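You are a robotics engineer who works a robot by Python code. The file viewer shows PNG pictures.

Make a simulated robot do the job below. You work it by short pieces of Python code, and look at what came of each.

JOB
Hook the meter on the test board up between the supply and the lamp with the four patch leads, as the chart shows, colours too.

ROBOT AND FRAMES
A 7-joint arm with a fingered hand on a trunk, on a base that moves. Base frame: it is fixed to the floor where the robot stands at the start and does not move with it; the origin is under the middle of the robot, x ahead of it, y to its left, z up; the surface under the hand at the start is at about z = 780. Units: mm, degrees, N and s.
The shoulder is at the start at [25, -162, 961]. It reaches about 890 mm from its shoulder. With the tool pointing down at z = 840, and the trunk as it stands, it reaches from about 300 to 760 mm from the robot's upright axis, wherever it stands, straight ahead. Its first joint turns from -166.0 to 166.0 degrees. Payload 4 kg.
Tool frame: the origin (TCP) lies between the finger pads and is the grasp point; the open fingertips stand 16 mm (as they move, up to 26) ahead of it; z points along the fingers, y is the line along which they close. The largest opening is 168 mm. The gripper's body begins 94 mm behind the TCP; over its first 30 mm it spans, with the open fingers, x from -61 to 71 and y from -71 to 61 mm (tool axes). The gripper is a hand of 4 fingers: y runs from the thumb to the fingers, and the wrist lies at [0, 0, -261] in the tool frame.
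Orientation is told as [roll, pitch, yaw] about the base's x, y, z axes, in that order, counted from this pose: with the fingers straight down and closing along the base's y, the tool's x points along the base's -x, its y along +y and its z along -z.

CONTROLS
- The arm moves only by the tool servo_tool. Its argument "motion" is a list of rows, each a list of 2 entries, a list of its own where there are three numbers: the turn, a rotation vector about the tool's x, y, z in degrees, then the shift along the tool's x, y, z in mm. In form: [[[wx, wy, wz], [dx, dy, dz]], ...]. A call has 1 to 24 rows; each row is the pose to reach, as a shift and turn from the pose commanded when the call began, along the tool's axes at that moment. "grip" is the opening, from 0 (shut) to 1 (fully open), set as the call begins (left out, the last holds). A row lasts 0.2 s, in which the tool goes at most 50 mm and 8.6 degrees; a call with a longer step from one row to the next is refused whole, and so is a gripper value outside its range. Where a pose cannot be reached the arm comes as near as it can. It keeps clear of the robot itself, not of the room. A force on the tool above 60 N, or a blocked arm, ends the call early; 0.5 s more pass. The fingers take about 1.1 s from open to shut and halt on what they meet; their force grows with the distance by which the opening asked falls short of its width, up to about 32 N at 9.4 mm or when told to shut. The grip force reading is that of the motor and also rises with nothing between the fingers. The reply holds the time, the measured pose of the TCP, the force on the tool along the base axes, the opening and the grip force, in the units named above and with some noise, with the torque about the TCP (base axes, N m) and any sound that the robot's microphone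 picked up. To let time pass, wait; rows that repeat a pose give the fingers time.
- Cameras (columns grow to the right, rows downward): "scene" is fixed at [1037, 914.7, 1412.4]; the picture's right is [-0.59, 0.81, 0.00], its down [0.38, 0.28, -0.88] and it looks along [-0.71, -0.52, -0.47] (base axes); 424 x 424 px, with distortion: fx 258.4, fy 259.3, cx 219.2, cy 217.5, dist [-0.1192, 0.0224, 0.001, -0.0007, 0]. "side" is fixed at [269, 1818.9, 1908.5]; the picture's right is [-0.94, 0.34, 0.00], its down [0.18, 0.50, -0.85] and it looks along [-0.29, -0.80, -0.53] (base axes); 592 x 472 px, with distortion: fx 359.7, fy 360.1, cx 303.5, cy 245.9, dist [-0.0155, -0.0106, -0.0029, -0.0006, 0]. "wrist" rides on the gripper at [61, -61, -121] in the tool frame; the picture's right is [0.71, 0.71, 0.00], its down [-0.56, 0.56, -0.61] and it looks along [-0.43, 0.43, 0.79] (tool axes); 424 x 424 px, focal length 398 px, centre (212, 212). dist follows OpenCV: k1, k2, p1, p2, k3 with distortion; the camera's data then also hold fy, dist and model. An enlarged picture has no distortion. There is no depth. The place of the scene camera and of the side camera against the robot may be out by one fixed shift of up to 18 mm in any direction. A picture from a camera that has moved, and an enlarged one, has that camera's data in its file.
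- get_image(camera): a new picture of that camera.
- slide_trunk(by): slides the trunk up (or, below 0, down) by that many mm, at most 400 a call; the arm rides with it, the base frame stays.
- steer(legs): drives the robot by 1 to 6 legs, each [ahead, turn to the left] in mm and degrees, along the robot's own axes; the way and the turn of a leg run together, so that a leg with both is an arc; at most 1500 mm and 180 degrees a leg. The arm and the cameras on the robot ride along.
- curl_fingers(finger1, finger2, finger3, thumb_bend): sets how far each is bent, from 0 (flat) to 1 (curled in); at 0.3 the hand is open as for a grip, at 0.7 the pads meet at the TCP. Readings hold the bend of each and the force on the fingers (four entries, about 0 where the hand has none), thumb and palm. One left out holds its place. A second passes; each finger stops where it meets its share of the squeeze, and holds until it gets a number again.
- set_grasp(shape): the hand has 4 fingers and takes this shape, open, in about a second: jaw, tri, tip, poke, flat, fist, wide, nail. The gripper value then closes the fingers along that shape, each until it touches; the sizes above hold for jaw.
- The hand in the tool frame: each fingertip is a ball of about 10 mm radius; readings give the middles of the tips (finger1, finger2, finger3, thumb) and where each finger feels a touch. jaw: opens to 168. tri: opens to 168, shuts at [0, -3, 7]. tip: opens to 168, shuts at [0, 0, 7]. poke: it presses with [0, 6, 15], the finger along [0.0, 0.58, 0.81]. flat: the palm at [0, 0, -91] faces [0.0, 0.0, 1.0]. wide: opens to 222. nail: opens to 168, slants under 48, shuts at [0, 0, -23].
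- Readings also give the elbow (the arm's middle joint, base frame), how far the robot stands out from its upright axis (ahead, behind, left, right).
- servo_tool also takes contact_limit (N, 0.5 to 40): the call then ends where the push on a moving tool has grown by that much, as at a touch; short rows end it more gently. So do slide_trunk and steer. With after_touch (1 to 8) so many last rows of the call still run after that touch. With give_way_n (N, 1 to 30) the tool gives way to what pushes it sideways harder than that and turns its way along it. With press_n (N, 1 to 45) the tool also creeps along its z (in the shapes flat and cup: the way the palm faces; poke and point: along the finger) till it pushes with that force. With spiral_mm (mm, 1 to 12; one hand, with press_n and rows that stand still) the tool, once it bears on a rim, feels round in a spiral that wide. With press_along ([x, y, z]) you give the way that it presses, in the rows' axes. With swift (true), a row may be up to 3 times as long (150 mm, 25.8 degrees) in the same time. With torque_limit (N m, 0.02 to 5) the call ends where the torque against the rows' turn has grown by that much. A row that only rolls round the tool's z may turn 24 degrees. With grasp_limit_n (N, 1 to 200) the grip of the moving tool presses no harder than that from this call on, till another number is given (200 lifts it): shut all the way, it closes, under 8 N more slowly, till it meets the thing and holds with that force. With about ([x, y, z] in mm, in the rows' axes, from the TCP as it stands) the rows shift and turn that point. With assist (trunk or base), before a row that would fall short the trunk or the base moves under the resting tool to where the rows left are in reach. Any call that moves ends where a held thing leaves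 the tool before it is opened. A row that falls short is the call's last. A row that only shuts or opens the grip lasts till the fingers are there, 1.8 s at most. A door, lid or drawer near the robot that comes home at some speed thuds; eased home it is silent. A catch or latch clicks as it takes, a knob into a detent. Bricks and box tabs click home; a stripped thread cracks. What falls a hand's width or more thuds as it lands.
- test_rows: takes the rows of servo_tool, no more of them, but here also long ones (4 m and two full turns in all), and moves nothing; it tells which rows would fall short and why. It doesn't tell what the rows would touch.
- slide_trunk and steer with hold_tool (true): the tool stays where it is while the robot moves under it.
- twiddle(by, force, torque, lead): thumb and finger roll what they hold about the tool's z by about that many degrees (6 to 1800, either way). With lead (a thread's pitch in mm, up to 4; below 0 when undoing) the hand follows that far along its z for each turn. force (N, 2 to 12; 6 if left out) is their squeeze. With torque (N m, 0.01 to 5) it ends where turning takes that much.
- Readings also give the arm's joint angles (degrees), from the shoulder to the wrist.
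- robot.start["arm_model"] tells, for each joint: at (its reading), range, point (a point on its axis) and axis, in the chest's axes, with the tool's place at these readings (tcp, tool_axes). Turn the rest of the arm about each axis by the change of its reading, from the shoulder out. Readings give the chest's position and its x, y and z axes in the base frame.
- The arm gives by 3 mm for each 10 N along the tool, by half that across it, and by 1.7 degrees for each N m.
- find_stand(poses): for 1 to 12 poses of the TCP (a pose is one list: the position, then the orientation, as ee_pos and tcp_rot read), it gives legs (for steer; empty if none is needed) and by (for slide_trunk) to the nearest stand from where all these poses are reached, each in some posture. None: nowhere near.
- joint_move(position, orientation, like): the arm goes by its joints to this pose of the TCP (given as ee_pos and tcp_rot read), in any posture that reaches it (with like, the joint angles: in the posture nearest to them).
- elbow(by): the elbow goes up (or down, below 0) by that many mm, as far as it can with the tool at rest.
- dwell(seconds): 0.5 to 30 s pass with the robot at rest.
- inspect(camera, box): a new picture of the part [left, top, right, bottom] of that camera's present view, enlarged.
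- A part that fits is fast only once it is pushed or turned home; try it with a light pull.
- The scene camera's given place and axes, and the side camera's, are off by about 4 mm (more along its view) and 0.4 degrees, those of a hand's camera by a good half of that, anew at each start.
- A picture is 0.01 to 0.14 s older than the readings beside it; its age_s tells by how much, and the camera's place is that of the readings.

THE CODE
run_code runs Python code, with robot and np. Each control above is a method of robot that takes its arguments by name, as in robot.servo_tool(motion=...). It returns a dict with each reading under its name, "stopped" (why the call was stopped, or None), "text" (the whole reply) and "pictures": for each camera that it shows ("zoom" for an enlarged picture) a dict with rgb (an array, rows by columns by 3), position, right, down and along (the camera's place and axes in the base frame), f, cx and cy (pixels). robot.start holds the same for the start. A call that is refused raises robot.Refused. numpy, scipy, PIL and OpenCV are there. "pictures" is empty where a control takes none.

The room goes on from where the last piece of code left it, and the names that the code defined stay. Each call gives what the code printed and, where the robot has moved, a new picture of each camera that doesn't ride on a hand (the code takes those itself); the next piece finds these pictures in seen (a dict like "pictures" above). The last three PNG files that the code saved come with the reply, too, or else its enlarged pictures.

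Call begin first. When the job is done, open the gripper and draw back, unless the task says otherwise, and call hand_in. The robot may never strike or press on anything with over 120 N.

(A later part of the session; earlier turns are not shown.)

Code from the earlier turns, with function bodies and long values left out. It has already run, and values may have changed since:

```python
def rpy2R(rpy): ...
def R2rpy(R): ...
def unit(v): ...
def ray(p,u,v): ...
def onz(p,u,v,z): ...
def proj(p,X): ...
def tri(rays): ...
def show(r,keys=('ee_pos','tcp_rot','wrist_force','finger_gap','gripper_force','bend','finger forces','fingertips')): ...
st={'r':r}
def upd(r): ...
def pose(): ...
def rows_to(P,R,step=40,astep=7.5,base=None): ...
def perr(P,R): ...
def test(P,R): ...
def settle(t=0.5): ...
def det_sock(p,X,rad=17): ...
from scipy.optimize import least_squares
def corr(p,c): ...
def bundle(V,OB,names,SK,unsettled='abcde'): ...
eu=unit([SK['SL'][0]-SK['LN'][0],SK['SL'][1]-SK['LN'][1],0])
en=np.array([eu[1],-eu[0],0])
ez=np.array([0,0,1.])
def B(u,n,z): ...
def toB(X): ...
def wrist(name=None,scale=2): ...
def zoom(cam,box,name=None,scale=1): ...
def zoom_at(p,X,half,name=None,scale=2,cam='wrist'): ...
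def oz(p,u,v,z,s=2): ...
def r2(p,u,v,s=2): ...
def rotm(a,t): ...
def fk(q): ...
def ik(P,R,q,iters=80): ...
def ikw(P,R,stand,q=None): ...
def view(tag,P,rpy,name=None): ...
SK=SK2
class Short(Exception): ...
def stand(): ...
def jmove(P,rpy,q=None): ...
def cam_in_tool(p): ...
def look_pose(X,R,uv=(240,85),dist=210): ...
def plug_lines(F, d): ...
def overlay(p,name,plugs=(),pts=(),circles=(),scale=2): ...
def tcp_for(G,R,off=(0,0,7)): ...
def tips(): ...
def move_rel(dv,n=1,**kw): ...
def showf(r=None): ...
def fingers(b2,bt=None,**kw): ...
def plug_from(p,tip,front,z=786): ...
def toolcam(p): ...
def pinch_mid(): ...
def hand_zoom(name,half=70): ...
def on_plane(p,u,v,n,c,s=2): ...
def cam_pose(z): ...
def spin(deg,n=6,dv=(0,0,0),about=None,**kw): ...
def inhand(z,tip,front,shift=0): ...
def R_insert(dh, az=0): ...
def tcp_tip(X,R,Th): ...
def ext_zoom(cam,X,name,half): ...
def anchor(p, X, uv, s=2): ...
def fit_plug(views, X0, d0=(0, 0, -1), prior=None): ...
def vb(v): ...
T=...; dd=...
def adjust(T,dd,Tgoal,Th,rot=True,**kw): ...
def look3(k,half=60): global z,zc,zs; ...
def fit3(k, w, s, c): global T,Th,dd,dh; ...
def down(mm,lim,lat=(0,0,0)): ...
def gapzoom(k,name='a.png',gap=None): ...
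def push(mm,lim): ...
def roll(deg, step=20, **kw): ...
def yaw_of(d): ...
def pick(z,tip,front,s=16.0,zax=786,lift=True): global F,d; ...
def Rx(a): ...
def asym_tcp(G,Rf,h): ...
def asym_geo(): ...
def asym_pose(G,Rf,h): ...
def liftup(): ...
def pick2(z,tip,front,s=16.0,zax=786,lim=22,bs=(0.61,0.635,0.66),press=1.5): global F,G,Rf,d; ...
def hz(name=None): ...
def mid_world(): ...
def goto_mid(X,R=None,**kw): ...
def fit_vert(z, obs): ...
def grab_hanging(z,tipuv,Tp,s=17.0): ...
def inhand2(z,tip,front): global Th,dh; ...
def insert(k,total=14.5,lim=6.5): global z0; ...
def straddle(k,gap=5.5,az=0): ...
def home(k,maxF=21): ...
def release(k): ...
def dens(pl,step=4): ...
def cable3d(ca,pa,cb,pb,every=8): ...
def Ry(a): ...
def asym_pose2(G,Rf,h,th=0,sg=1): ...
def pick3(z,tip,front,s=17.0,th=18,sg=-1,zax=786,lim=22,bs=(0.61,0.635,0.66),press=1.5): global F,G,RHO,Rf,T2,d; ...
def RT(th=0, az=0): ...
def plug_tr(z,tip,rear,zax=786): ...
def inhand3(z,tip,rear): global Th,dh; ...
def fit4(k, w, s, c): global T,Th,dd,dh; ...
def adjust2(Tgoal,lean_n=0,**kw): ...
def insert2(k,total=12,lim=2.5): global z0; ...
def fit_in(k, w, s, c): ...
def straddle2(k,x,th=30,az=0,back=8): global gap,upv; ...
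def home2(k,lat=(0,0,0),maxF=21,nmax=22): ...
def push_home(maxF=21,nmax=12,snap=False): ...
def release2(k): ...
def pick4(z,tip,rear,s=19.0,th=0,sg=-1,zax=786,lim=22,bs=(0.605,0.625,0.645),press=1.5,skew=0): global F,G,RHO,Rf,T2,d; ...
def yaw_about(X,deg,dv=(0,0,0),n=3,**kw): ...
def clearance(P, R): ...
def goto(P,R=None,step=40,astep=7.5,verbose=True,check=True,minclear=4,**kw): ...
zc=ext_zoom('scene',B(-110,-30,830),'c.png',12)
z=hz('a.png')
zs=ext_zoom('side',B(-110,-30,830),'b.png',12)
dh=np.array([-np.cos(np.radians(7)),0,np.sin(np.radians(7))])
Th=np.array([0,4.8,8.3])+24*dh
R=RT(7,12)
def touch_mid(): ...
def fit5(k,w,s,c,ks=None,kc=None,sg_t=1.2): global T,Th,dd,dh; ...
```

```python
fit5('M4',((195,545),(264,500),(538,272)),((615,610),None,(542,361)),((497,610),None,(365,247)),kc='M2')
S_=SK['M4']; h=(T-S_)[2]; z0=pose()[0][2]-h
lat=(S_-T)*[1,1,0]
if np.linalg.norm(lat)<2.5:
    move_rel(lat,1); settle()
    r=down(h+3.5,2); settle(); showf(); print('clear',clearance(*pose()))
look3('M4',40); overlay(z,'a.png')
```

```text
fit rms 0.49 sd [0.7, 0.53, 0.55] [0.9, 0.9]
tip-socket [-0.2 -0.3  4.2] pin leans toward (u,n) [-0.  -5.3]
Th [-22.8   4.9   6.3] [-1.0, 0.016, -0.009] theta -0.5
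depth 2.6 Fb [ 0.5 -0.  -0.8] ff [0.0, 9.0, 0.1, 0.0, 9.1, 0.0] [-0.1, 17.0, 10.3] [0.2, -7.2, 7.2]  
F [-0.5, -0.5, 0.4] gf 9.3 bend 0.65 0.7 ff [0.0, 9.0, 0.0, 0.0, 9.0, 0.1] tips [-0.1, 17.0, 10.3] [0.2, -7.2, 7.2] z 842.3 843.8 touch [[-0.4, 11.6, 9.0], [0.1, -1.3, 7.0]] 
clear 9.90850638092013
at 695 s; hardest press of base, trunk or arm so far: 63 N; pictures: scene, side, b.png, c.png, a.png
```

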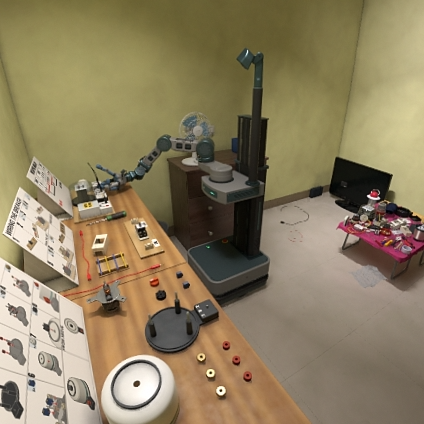

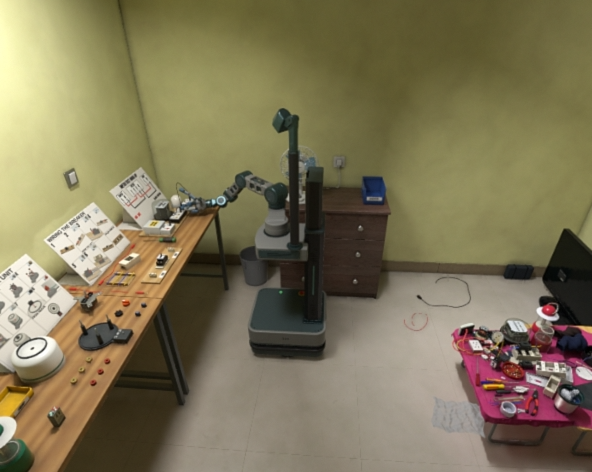

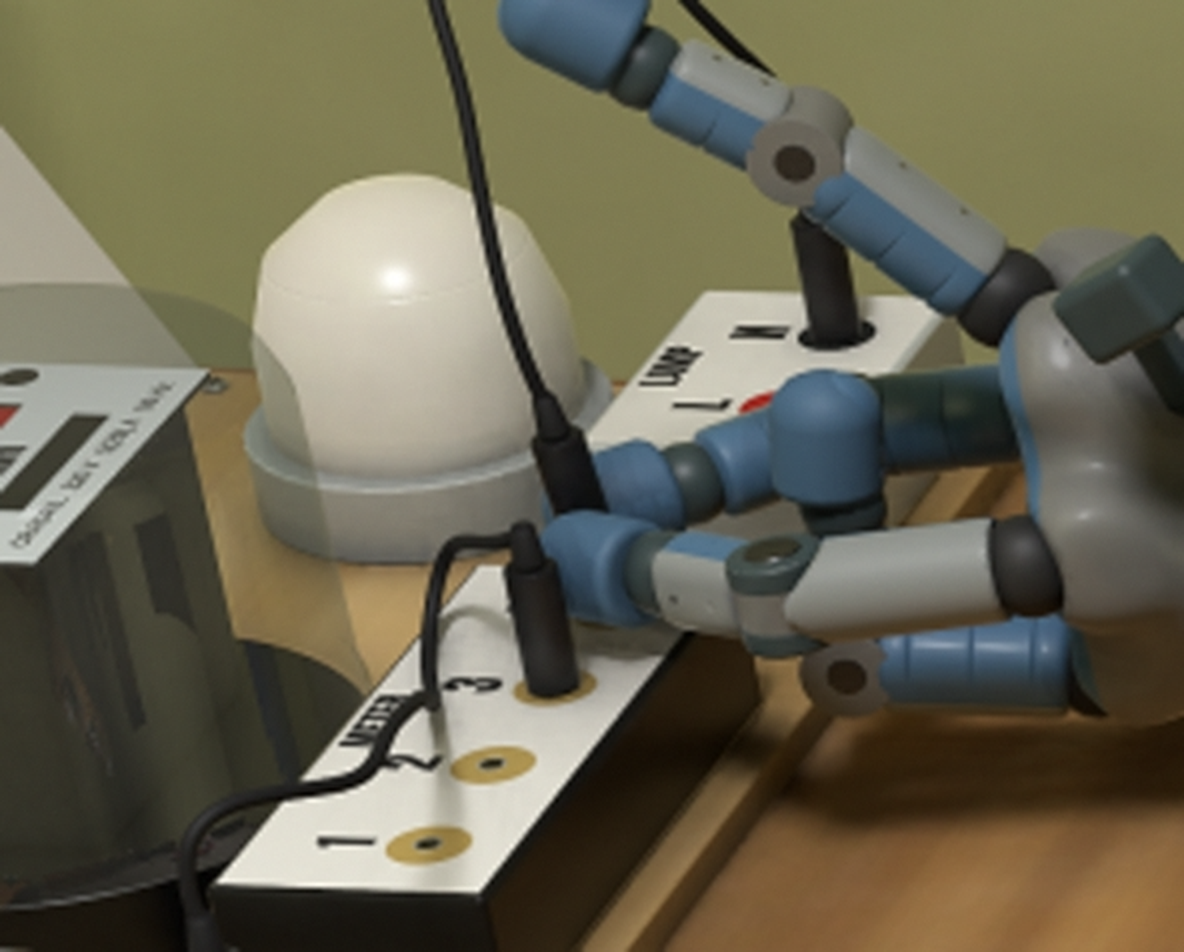

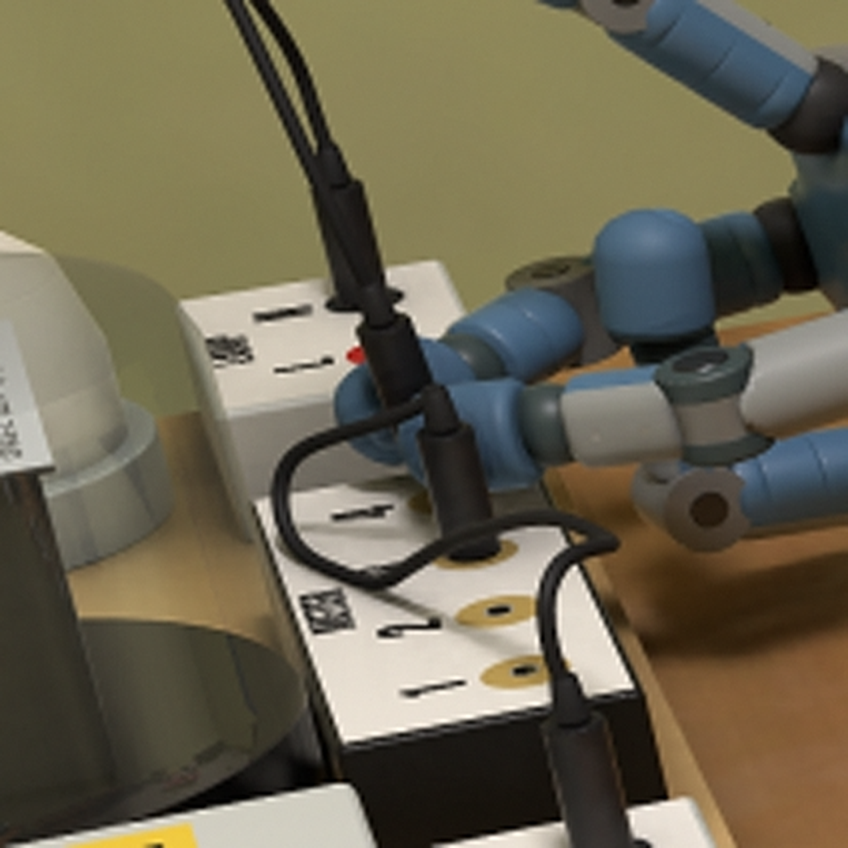

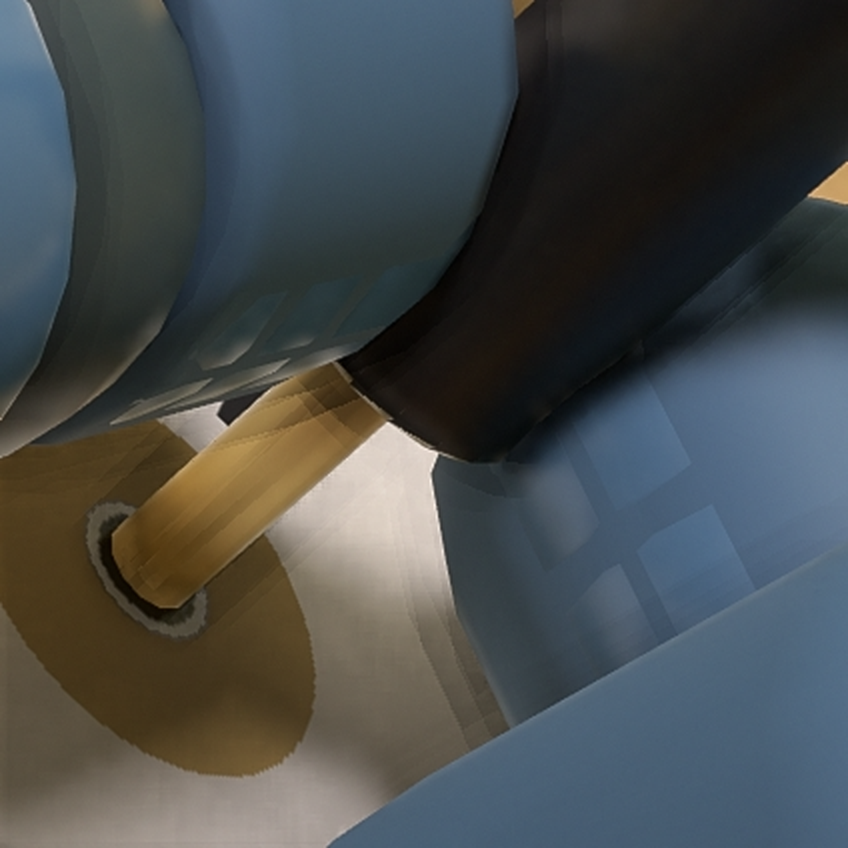

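```python
r=down(2.5,4,lat=-0.6*en); r=down(2.5,4,lat=-0.8*en); settle(); showf(); print('clear',clearance(*pose()))
move_rel([0,0,0.7],1)
fingers(0.635,0.675); fingers(0.625,0.66); settle()
look3('M4',60); overlay(z,'a.png')
```

```text
depth 4.2 Fb [-0.5 -0.2  2.8] ff [0.0, 9.2, 0.1, 0.0, 9.0, 0.0] [-0.3, 17.4, 10.0] [0.2, -6.8, 6.4]  
depth 5.8 Fb [-0.4  1.7  4.5] ff [0.0, 9.3, 0.1, 0.1, 8.6, 0.1] [-0.3, 17.4, 10.0] [0.2, -6.8, 6.4]  
F [0.7, -0.5, 4.6] gf 9.3 bend 0.65 0.7 ff [0.1, 9.3, 0.0, 0.0, 8.6, 0.0] tips [-0.3, 17.4, 10.0] [0.2, -6.8, 6.4] z 839.0 840.6 touch [[0.3, 10.7, 9.2], [0.2, -0.2, 7.0]] 
clear 6.381184640526271
F [-0.2, 0.9, 0.3] gf 0.1 bend 0.62 0.66 ff [0.1, 0.1, 0.0, 0.1, 0.1, 0.1] tips [0.0, 25.3, 8.2] [0.4, -15.7, 6.2] z 836.2 838.3 touch [] 
F [-0.6, -0.2, -0.4] gf 0.1 bend 0.62 0.66 ff [0.0, 0.0, 0.1, 0.0, 0.0, 0.0] tips [0.1, 25.8, 6.5] [-0.7, -18.3, 6.1] z 836.5 837.4 touch []
at 700 s; hardest press of base, trunk or arm so far: 63 N; pictures: scene, side, b.png, c.png, a.png
```

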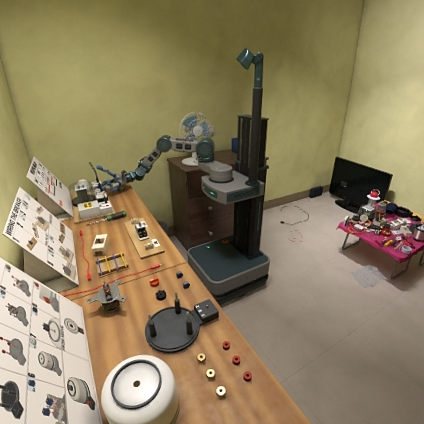

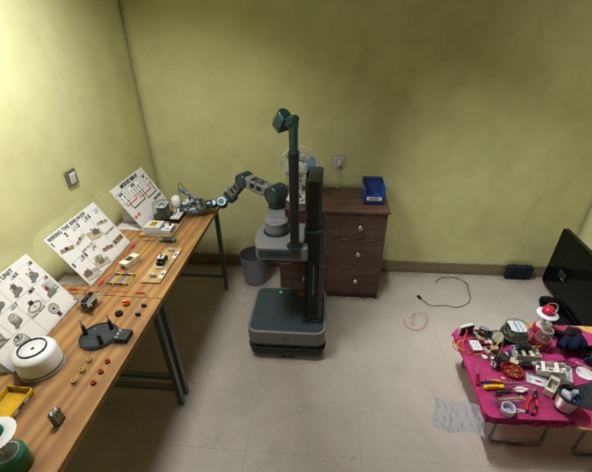

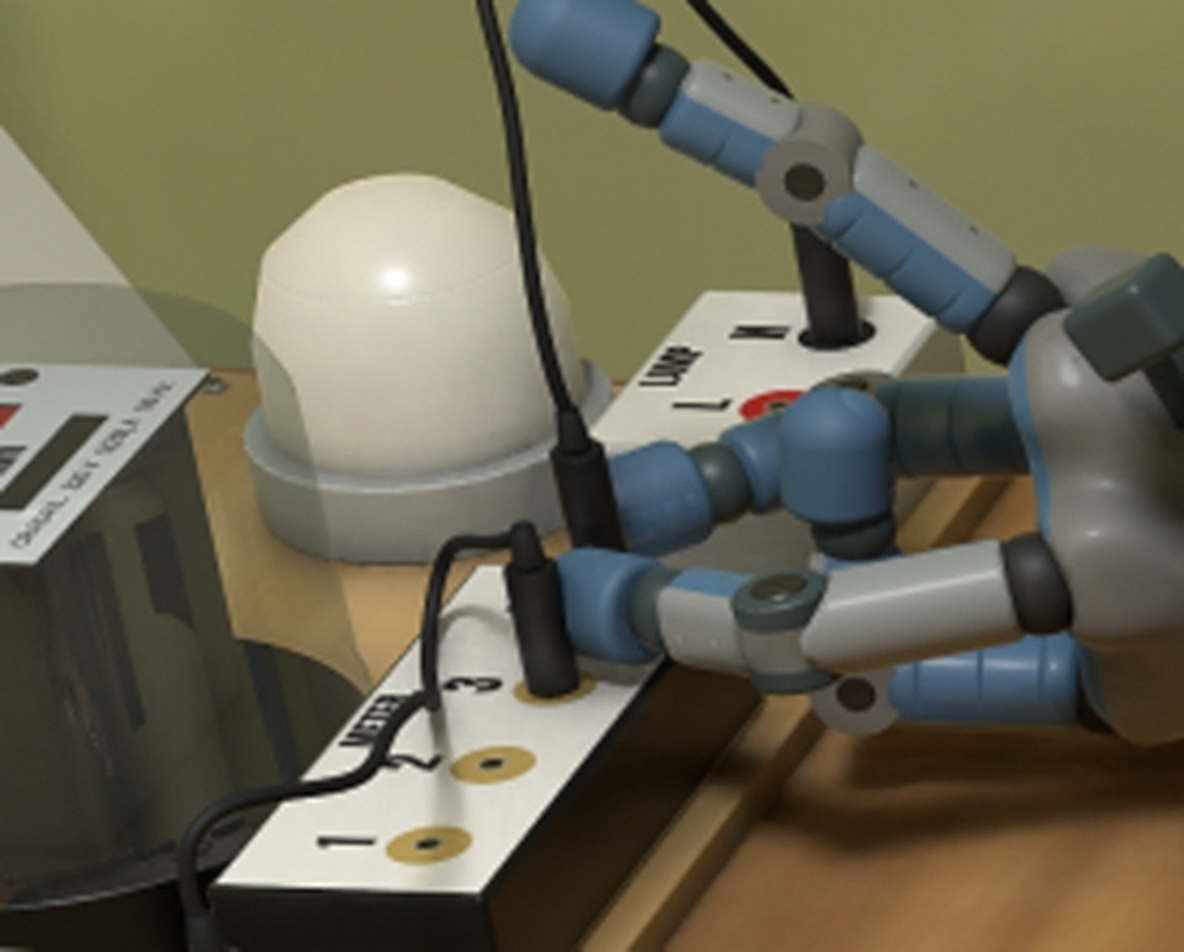

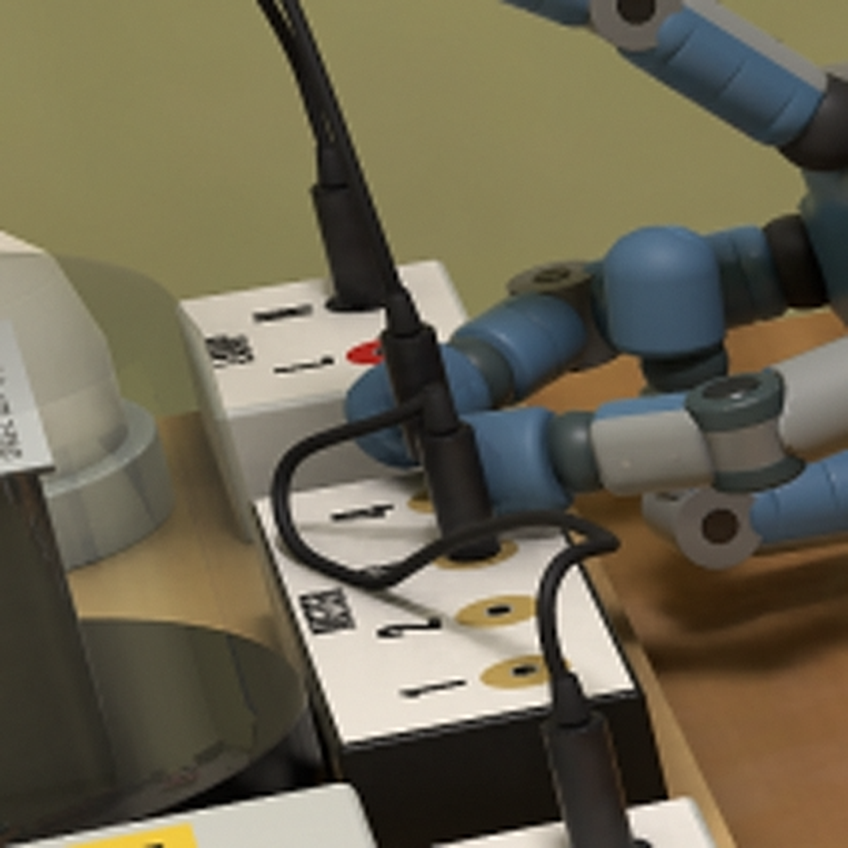

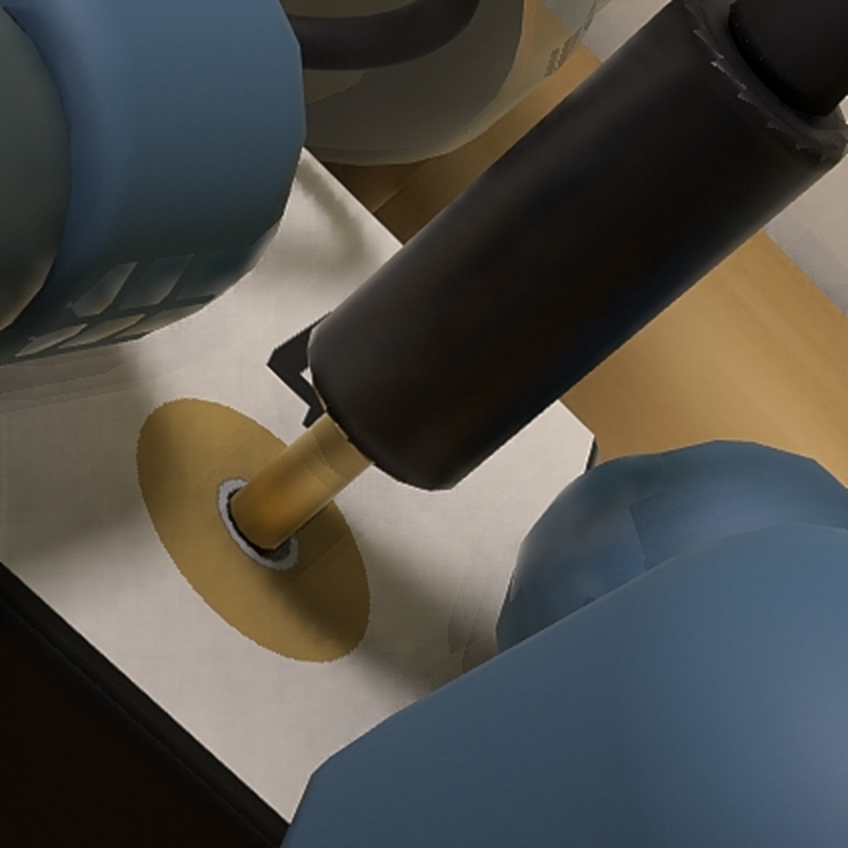

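```python
def fit_in(k,w,s,c,ks=None,kc=None):
    S_=SK[k]; cw=anchor(z,S_,w[0]); cams=[(anchor(cam,SK[kk or k],o[0]),o[1]) for cam,o,kk in ((zs,s,ks),(zc,c,kc)) if o]
    def res(x):
        up=unit(ez+x[0]*eu+x[1]*en); top=S_+up*x[2]; out=[]
        for uv in w[1]:
            o,r_=r2(cw,*uv); out.append((S_-o)@unit(np.cross(r_,up))/0.3)
        for cam,uv in cams:
            o,r_=r2(cam,*uv); v=top-o; out+=list((v-(v@r_)*r_)/0.6)
        return np.array(out)
    s_=least_squares(res,[0,0,50]); print('top leans (u,n) deg',np.degrees(s_.x[:2]),'depth %.1f'%(57-s_.x[2]),'rms %.2f'%np.sqrt(np.mean(s_.fun**2))); return s_.x
def straddle2(k,x,th=30,az=0,back=8,op=0.655,h=37.0):
    global upv,gap,z
    S_=SK[k]; upv=unit(ez+x[0]*eu+x[1]*en); gap=x[2]-39
    R=RT(th,az); X=S_+upv*(gap+h); bk=-back*unit(R[:,2]*[1,1,0])
    move_rel(bk+3*ez,2,contact_limit=3)
    fingers(op,op)
    r=goto(tcp_for(X+bk,R),R,6,4,contact_limit=3)
    if not r['stopped']: goto(tcp_for(X,R),R,4,4,contact_limit=3)
    settle(); showf(); print('mid-target',vb(mid_world()-X),'mid-socket',vb(mid_world()-S_))
    p=wrist(); z=zoom_at(p,S_+[0,0,gap+15],100); overlay(z,'a.png',[(S_+upv*gap,-upv)],pts=[mid_world()],circles=[(S_,9)])
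    ext_zoom('side',S_+[0,0,25],'b.png',14); ext_zoom('scene',S_+[0,0,25],'c.png',14)
x=fit_in('M4',((258,523),[(378,412),(765,70)]),((615,610),(567,406)),((497,610),(396,290)),kc='M2')
straddle2('M4',x,az=10)
```

```text
top leans (u,n) deg [2.8 0.5] depth 5.5 rms 0.24
F [-0.8, -0.1, 0.2] gf 0.1 bend 0.65 0.65 ff [0.0, 0.1, 0.0, 0.0, 0.1, 0.1] tips [-0.4, 19.9, 6.7] [0.0, -19.8, 5.3] z 840.6 842.6 touch [] 
goto [ 281.1 -516.9  876.8] err [2.2 1.  1.5] 0.6 F [0.2, -0.1, 0.0] q [81.3, -53.1, 50.1, 82.0, -32.1, -5.3, 66.1] 
goto [ 288.9 -518.7  876.8] err [-0.5  0.5 -0.9] 0.2 F [0.7, -0.8, -0.7] q [79.7, -51.9, 50.6, 80.2, -31.7, -4.0, 66.5] 
F [0.4, 0.2, 0.4] gf 0.1 bend 0.65 0.65 ff [0.0, 0.0, 0.0, 0.0, 0.0, 0.0] tips [-0.4, 19.9, 6.7] [0.0, -19.8, 5.3] z 873.9 874.9 touch [] 
mid-target [-0.2 -0.2  1.1] mid-socket [ 2.3  0.3 50.5]
at 705 s; hardest press of base, trunk or arm so far: 63 N; pictures: scene, side, a.png, b.png, c.png
```

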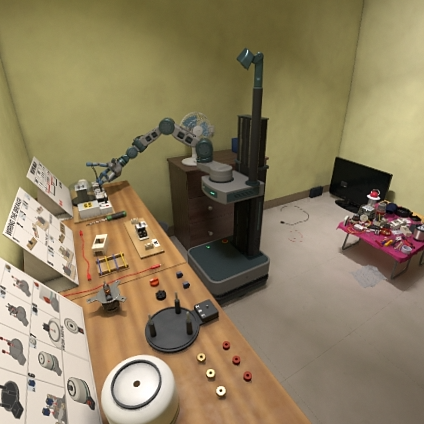

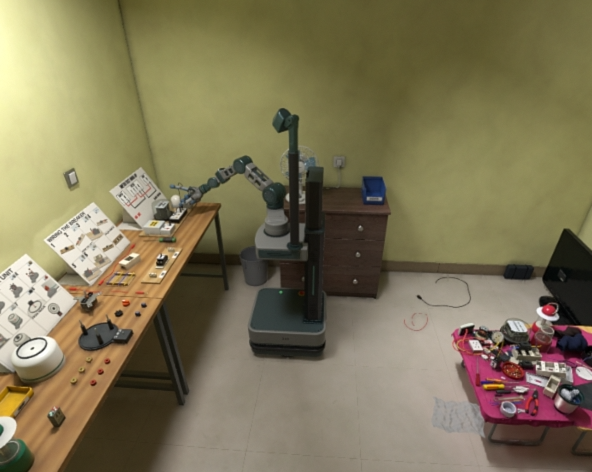

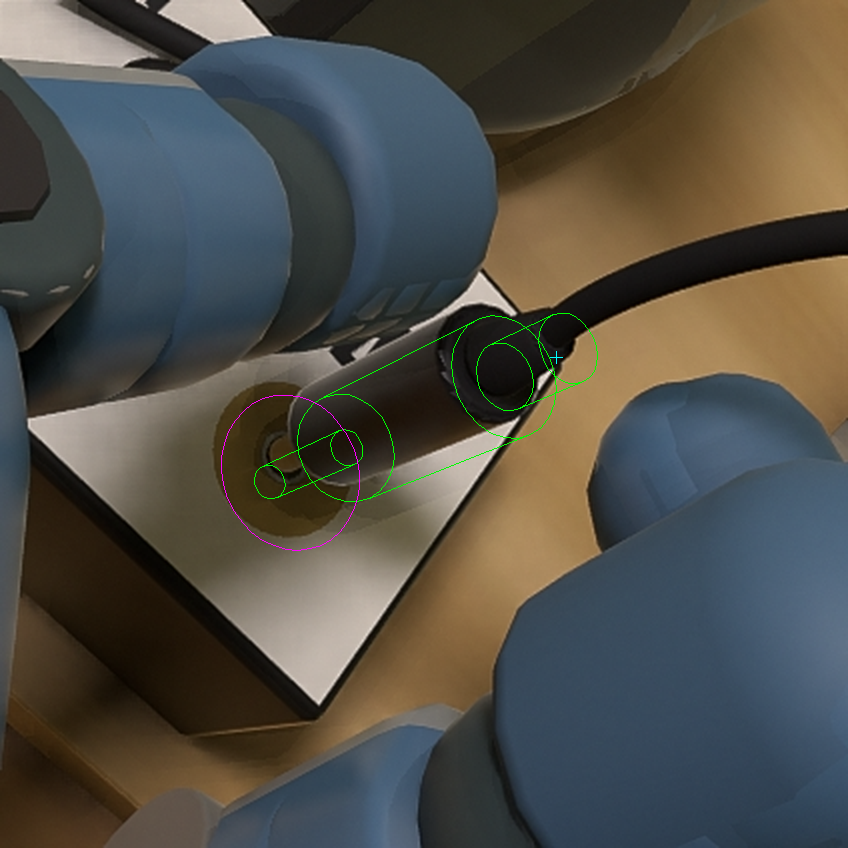

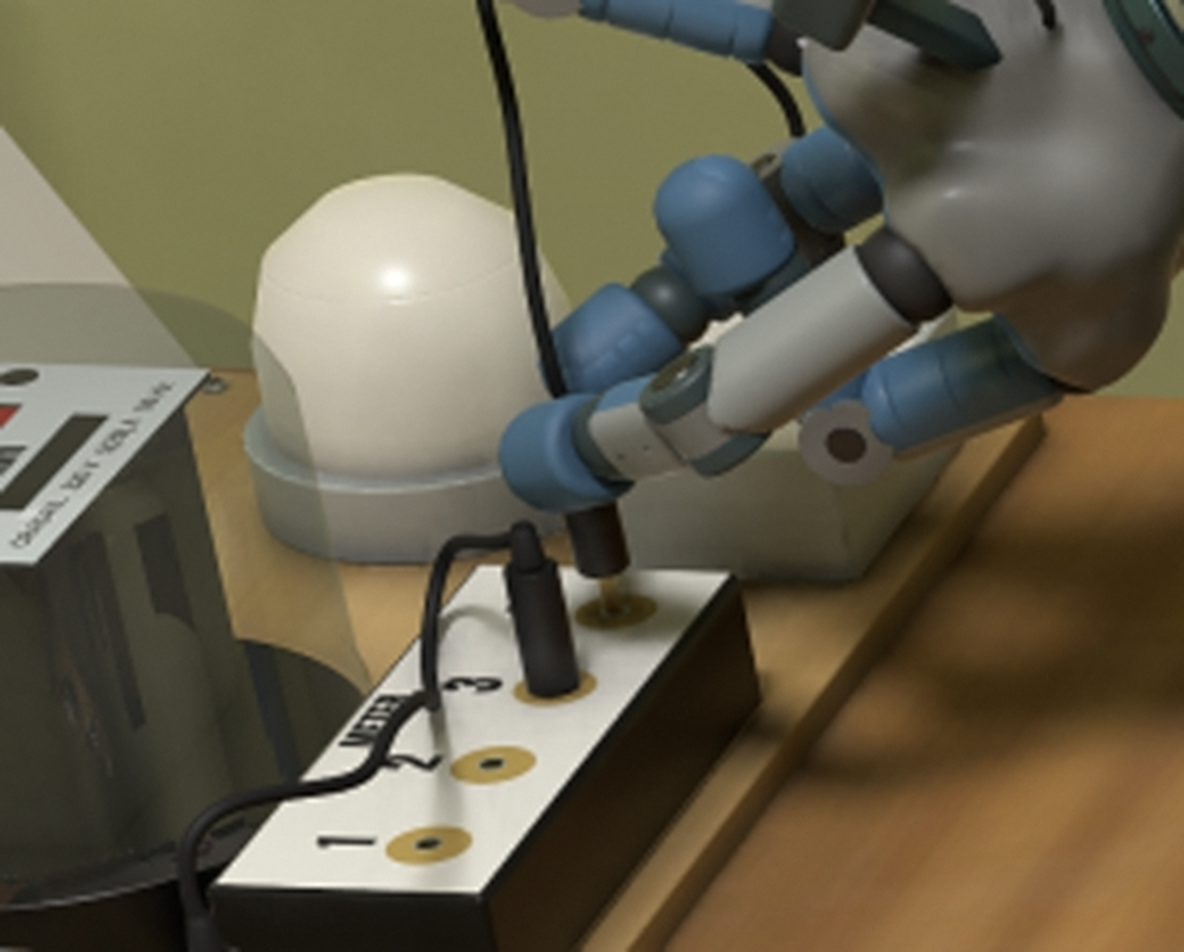

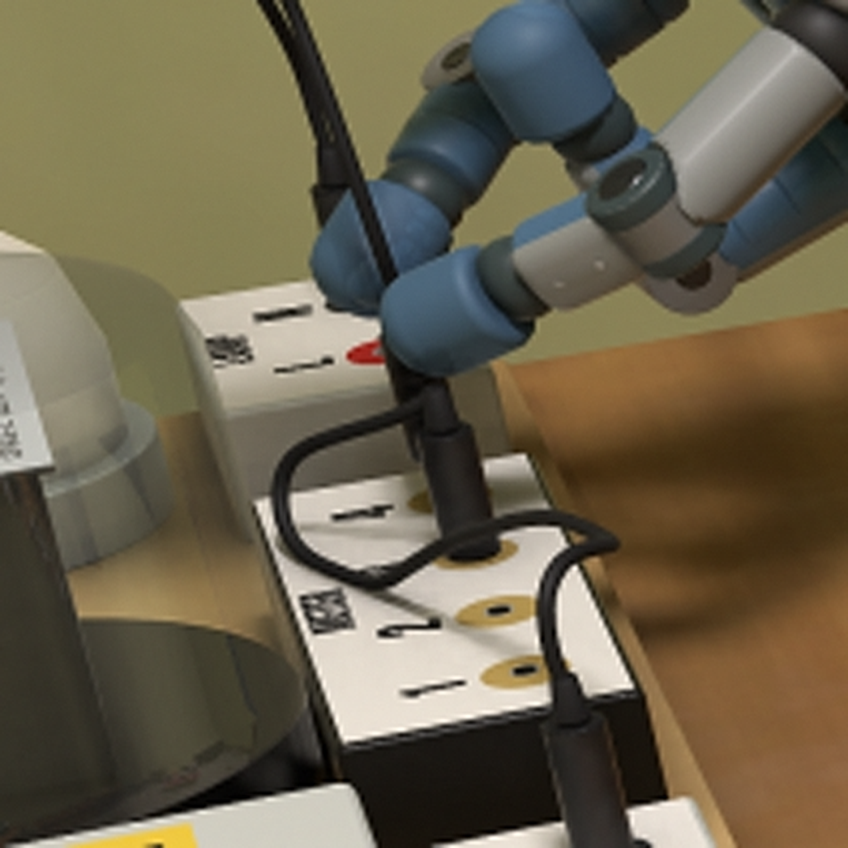

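```python
move_rel(-1.5*ez+0.5*en,1)
upd(robot.servo_tool(motion=[[[0,0,0],[0,0,0]]],grasp_limit_n=200))
fingers(0.70); settle(0.5); showf(); move_rel(-0.8*eu,1)
ok=push_home(nmax=18); release2('M4')
```

```text
F [-0.6, -0.8, 2.0] gf 5.6 bend 0.69 0.7 ff [0.0, 5.7, 0.0, 0.0, 5.1, 0.0] tips [0.4, 10.2, 8.1] [0.6, -9.5, 8.0] z 874.1 874.3 touch [[-1.7, 3.1, 9.1], [0.6, -3.4, 9.2]] 
F [0.4, 0.6, 0.9] gf 5.6 bend 0.69 0.7 ff [0.0, 5.8, 0.0, 0.0, 5.6, 0.0] tips [-0.7, 9.8, 7.2] [0.1, -9.3, 6.3] z 873.4 874.5 touch [[-1.7, 3.2, 7.6], [-0.4, -2.7, 8.2]] 
tipz 49.0 50.1 Fb [ 0.1 -0.2  2.5] ff [0.0, 6.2, 0.0, 0.0, 6.4, 0.0] [-0.7, 9.8, 7.2] [0.1, -9.3, 6.3]  []
tipz 45.4 46.5 Fb [0.1 0.6 3.3] ff [0.0, 6.3, 0.0, 0.1, 6.3, 0.0] [-0.7, 9.8, 7.2] [0.1, -9.3, 6.3]  []
tipz 44.7 45.8 Fb [0.7 0.6 2.6] ff [0.0, 6.4, 0.0, 0.0, 6.3, 0.0] [-0.7, 9.8, 7.2] [0.1, -9.3, 6.3]  []
tipz 43.3 44.3 Fb [-0.4 -0.1  4.2] ff [0.0, 4.4, 0.0, 0.0, 4.0, 0.0] [-0.7, 9.8, 7.2] [0.1, -9.3, 6.3]  []
tipz 42.8 43.2 Fb [ 0.  -0.9  6.1] ff [0.0, 4.5, 0.1, 0.0, 3.4, 0.0] [-0.1, 10.8, 7.1] [0.1, -9.3, 6.3]  []
tipz 42.1 42.9 Fb [-0.8 -0.5  9.3] ff [0.0, 7.6, 0.0, 0.1, 5.9, 0.0] [-0.6, 9.9, 6.9] [0.1, -9.3, 6.3]  []
tipz 40.7 41.3 Fb [-0.3 -1.8  8.8] ff [0.1, 6.4, 0.1, 0.1, 4.6, 0.0] [-0.2, 11.4, 7.3] [0.1, -9.3, 6.3]  []
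tipz 39.7 40.4 Fb [-0.1 -2.2 13. ] ff [0.0, 8.6, 0.1, 0.0, 7.5, 0.0] [-0.2, 11.4, 7.3] [0.1, -9.3, 6.3]  []
tipz 36.2 36.8 Fb [-0.8 -2.1 10.7] ff [0.0, 7.9, 0.0, 0.1, 6.5, 0.1] [-0.2, 11.4, 7.3] [0.1, -9.3, 6.3]  ['heard: snap']
tipz 35.5 36.2 Fb [-1.1 -0.7 11.7] ff [0.0, 8.6, 0.0, 0.1, 7.1, 0.0] [-0.2, 11.4, 7.3] [0.1, -9.3, 6.3]  []
tipz 36.0 36.4 Fb [ 0.5 -1.6 12.3] ff [0.0, 7.7, 0.0, 0.1, 6.4, 0.0] [-0.2, 11.4, 7.3] [-0.4, -11.5, 5.9]  []
tipz 36.8 36.9 Fb [-1.3 -2.5 16.2] ff [0.1, 10.8, 0.1, 0.0, 9.8, 0.0] [0.5, 9.9, 8.0] [0.2, -9.8, 7.0]  []
SNAP True
F [-0.2, -0.8, 0.2] gf 0.2 bend 0.64 0.65 ff [0.0, 0.0, 0.0, 0.0, 0.0, 0.0] tips [-0.2, 21.0, 8.2] [-0.1, -21.7, 7.0] z 856.1 856.7 touch [] 
F [-0.9, -0.4, 0.4] gf 0.0 bend 0.64 0.64 ff [0.0, 0.0, 0.1, 0.1, 0.0, 0.1] tips [-0.2, 22.3, 6.7] [-0.1, -21.7, 7.0] z 867.3 867.2 touch []
at 722 s; hardest press of base, trunk or arm so far: 63 N; pictures: scene, side, a.png, b.png, c.png
```

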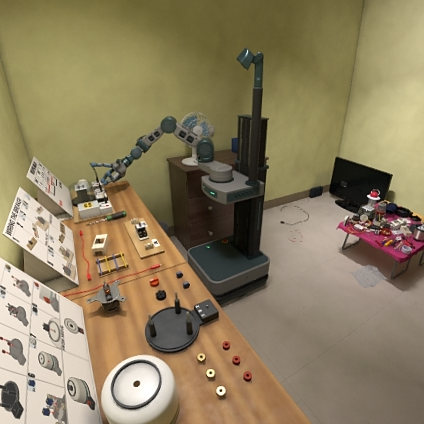

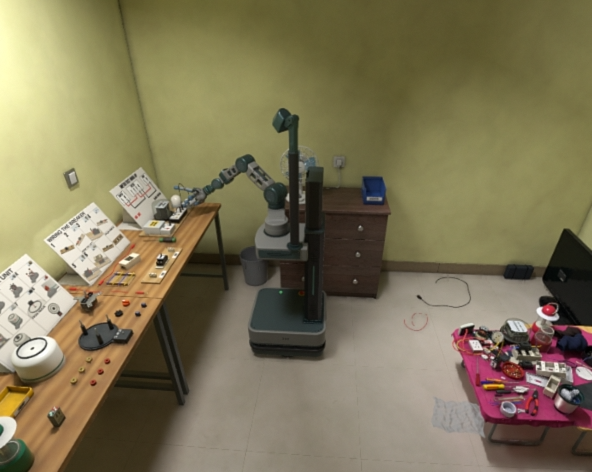

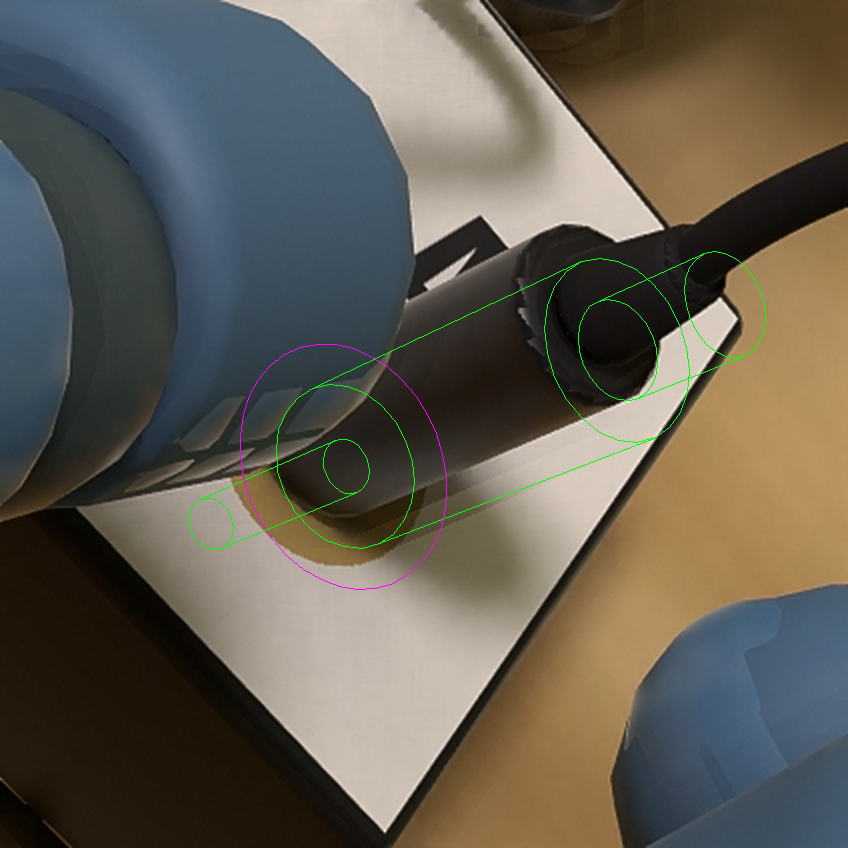

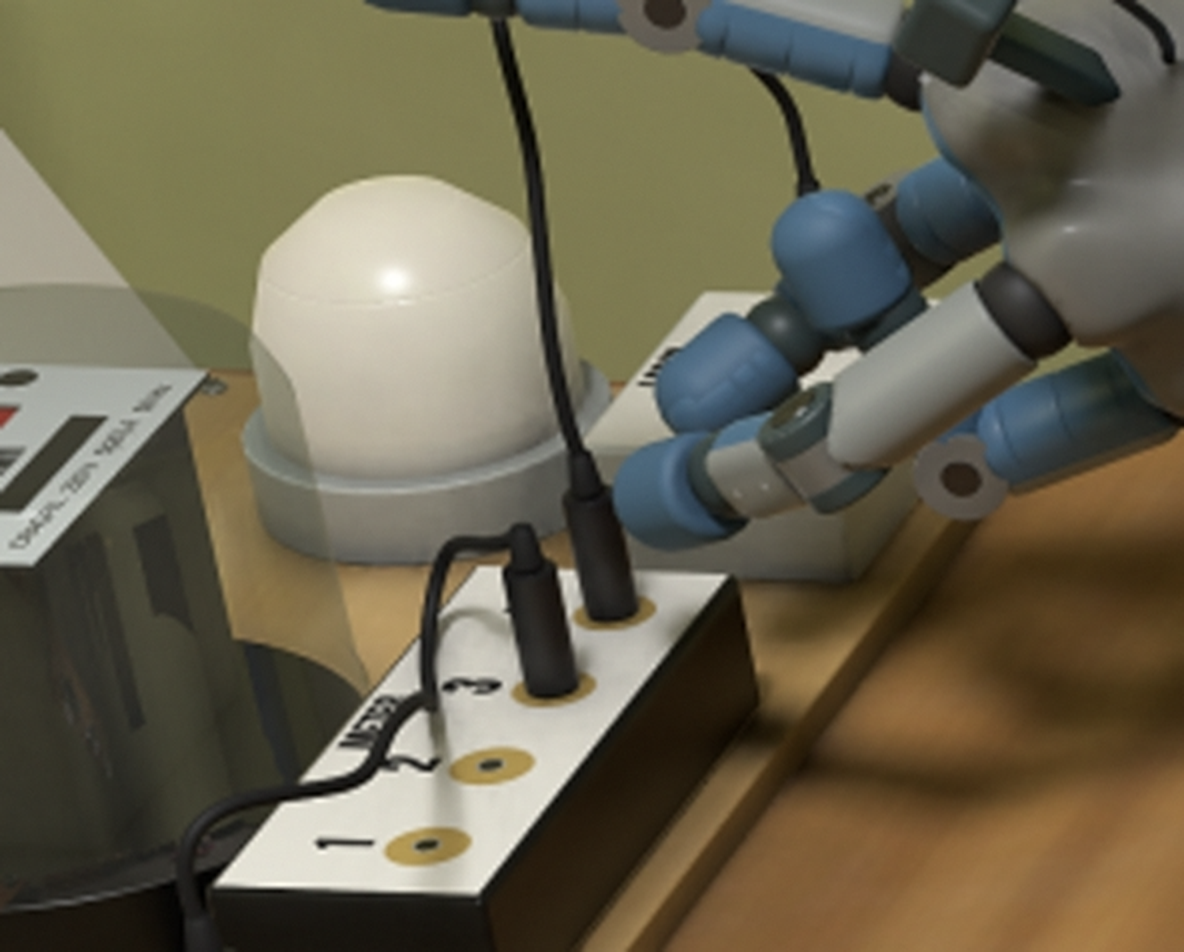

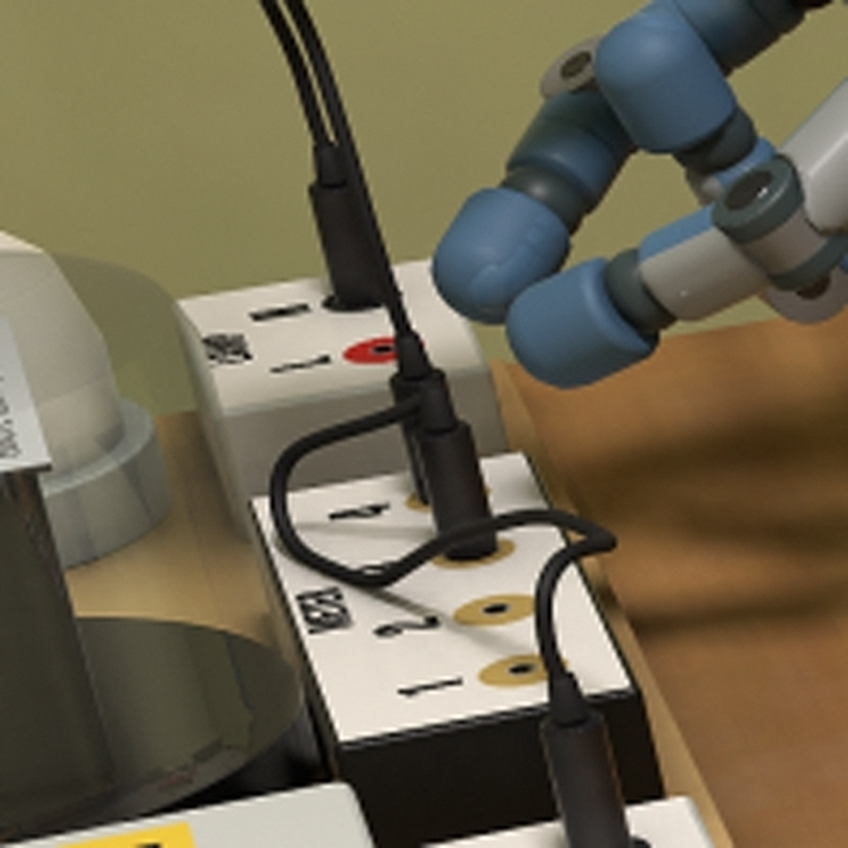

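```python
move_rel(-80*en+60*ez,5); move_rel(-40*en+80*ez+80*eu,4); settle()
zs=zoom('side',[40,215,200,345],'a.png',2); zc=zoom('scene',[40,190,190,340],'b.png',2); ext_zoom('side',B(-100,0,880),'c.png',30)
```

```text
at 725 s; hardest press of base, trunk or arm so far: 63 N; pictures: scene, side, a.png, b.png, c.png
```

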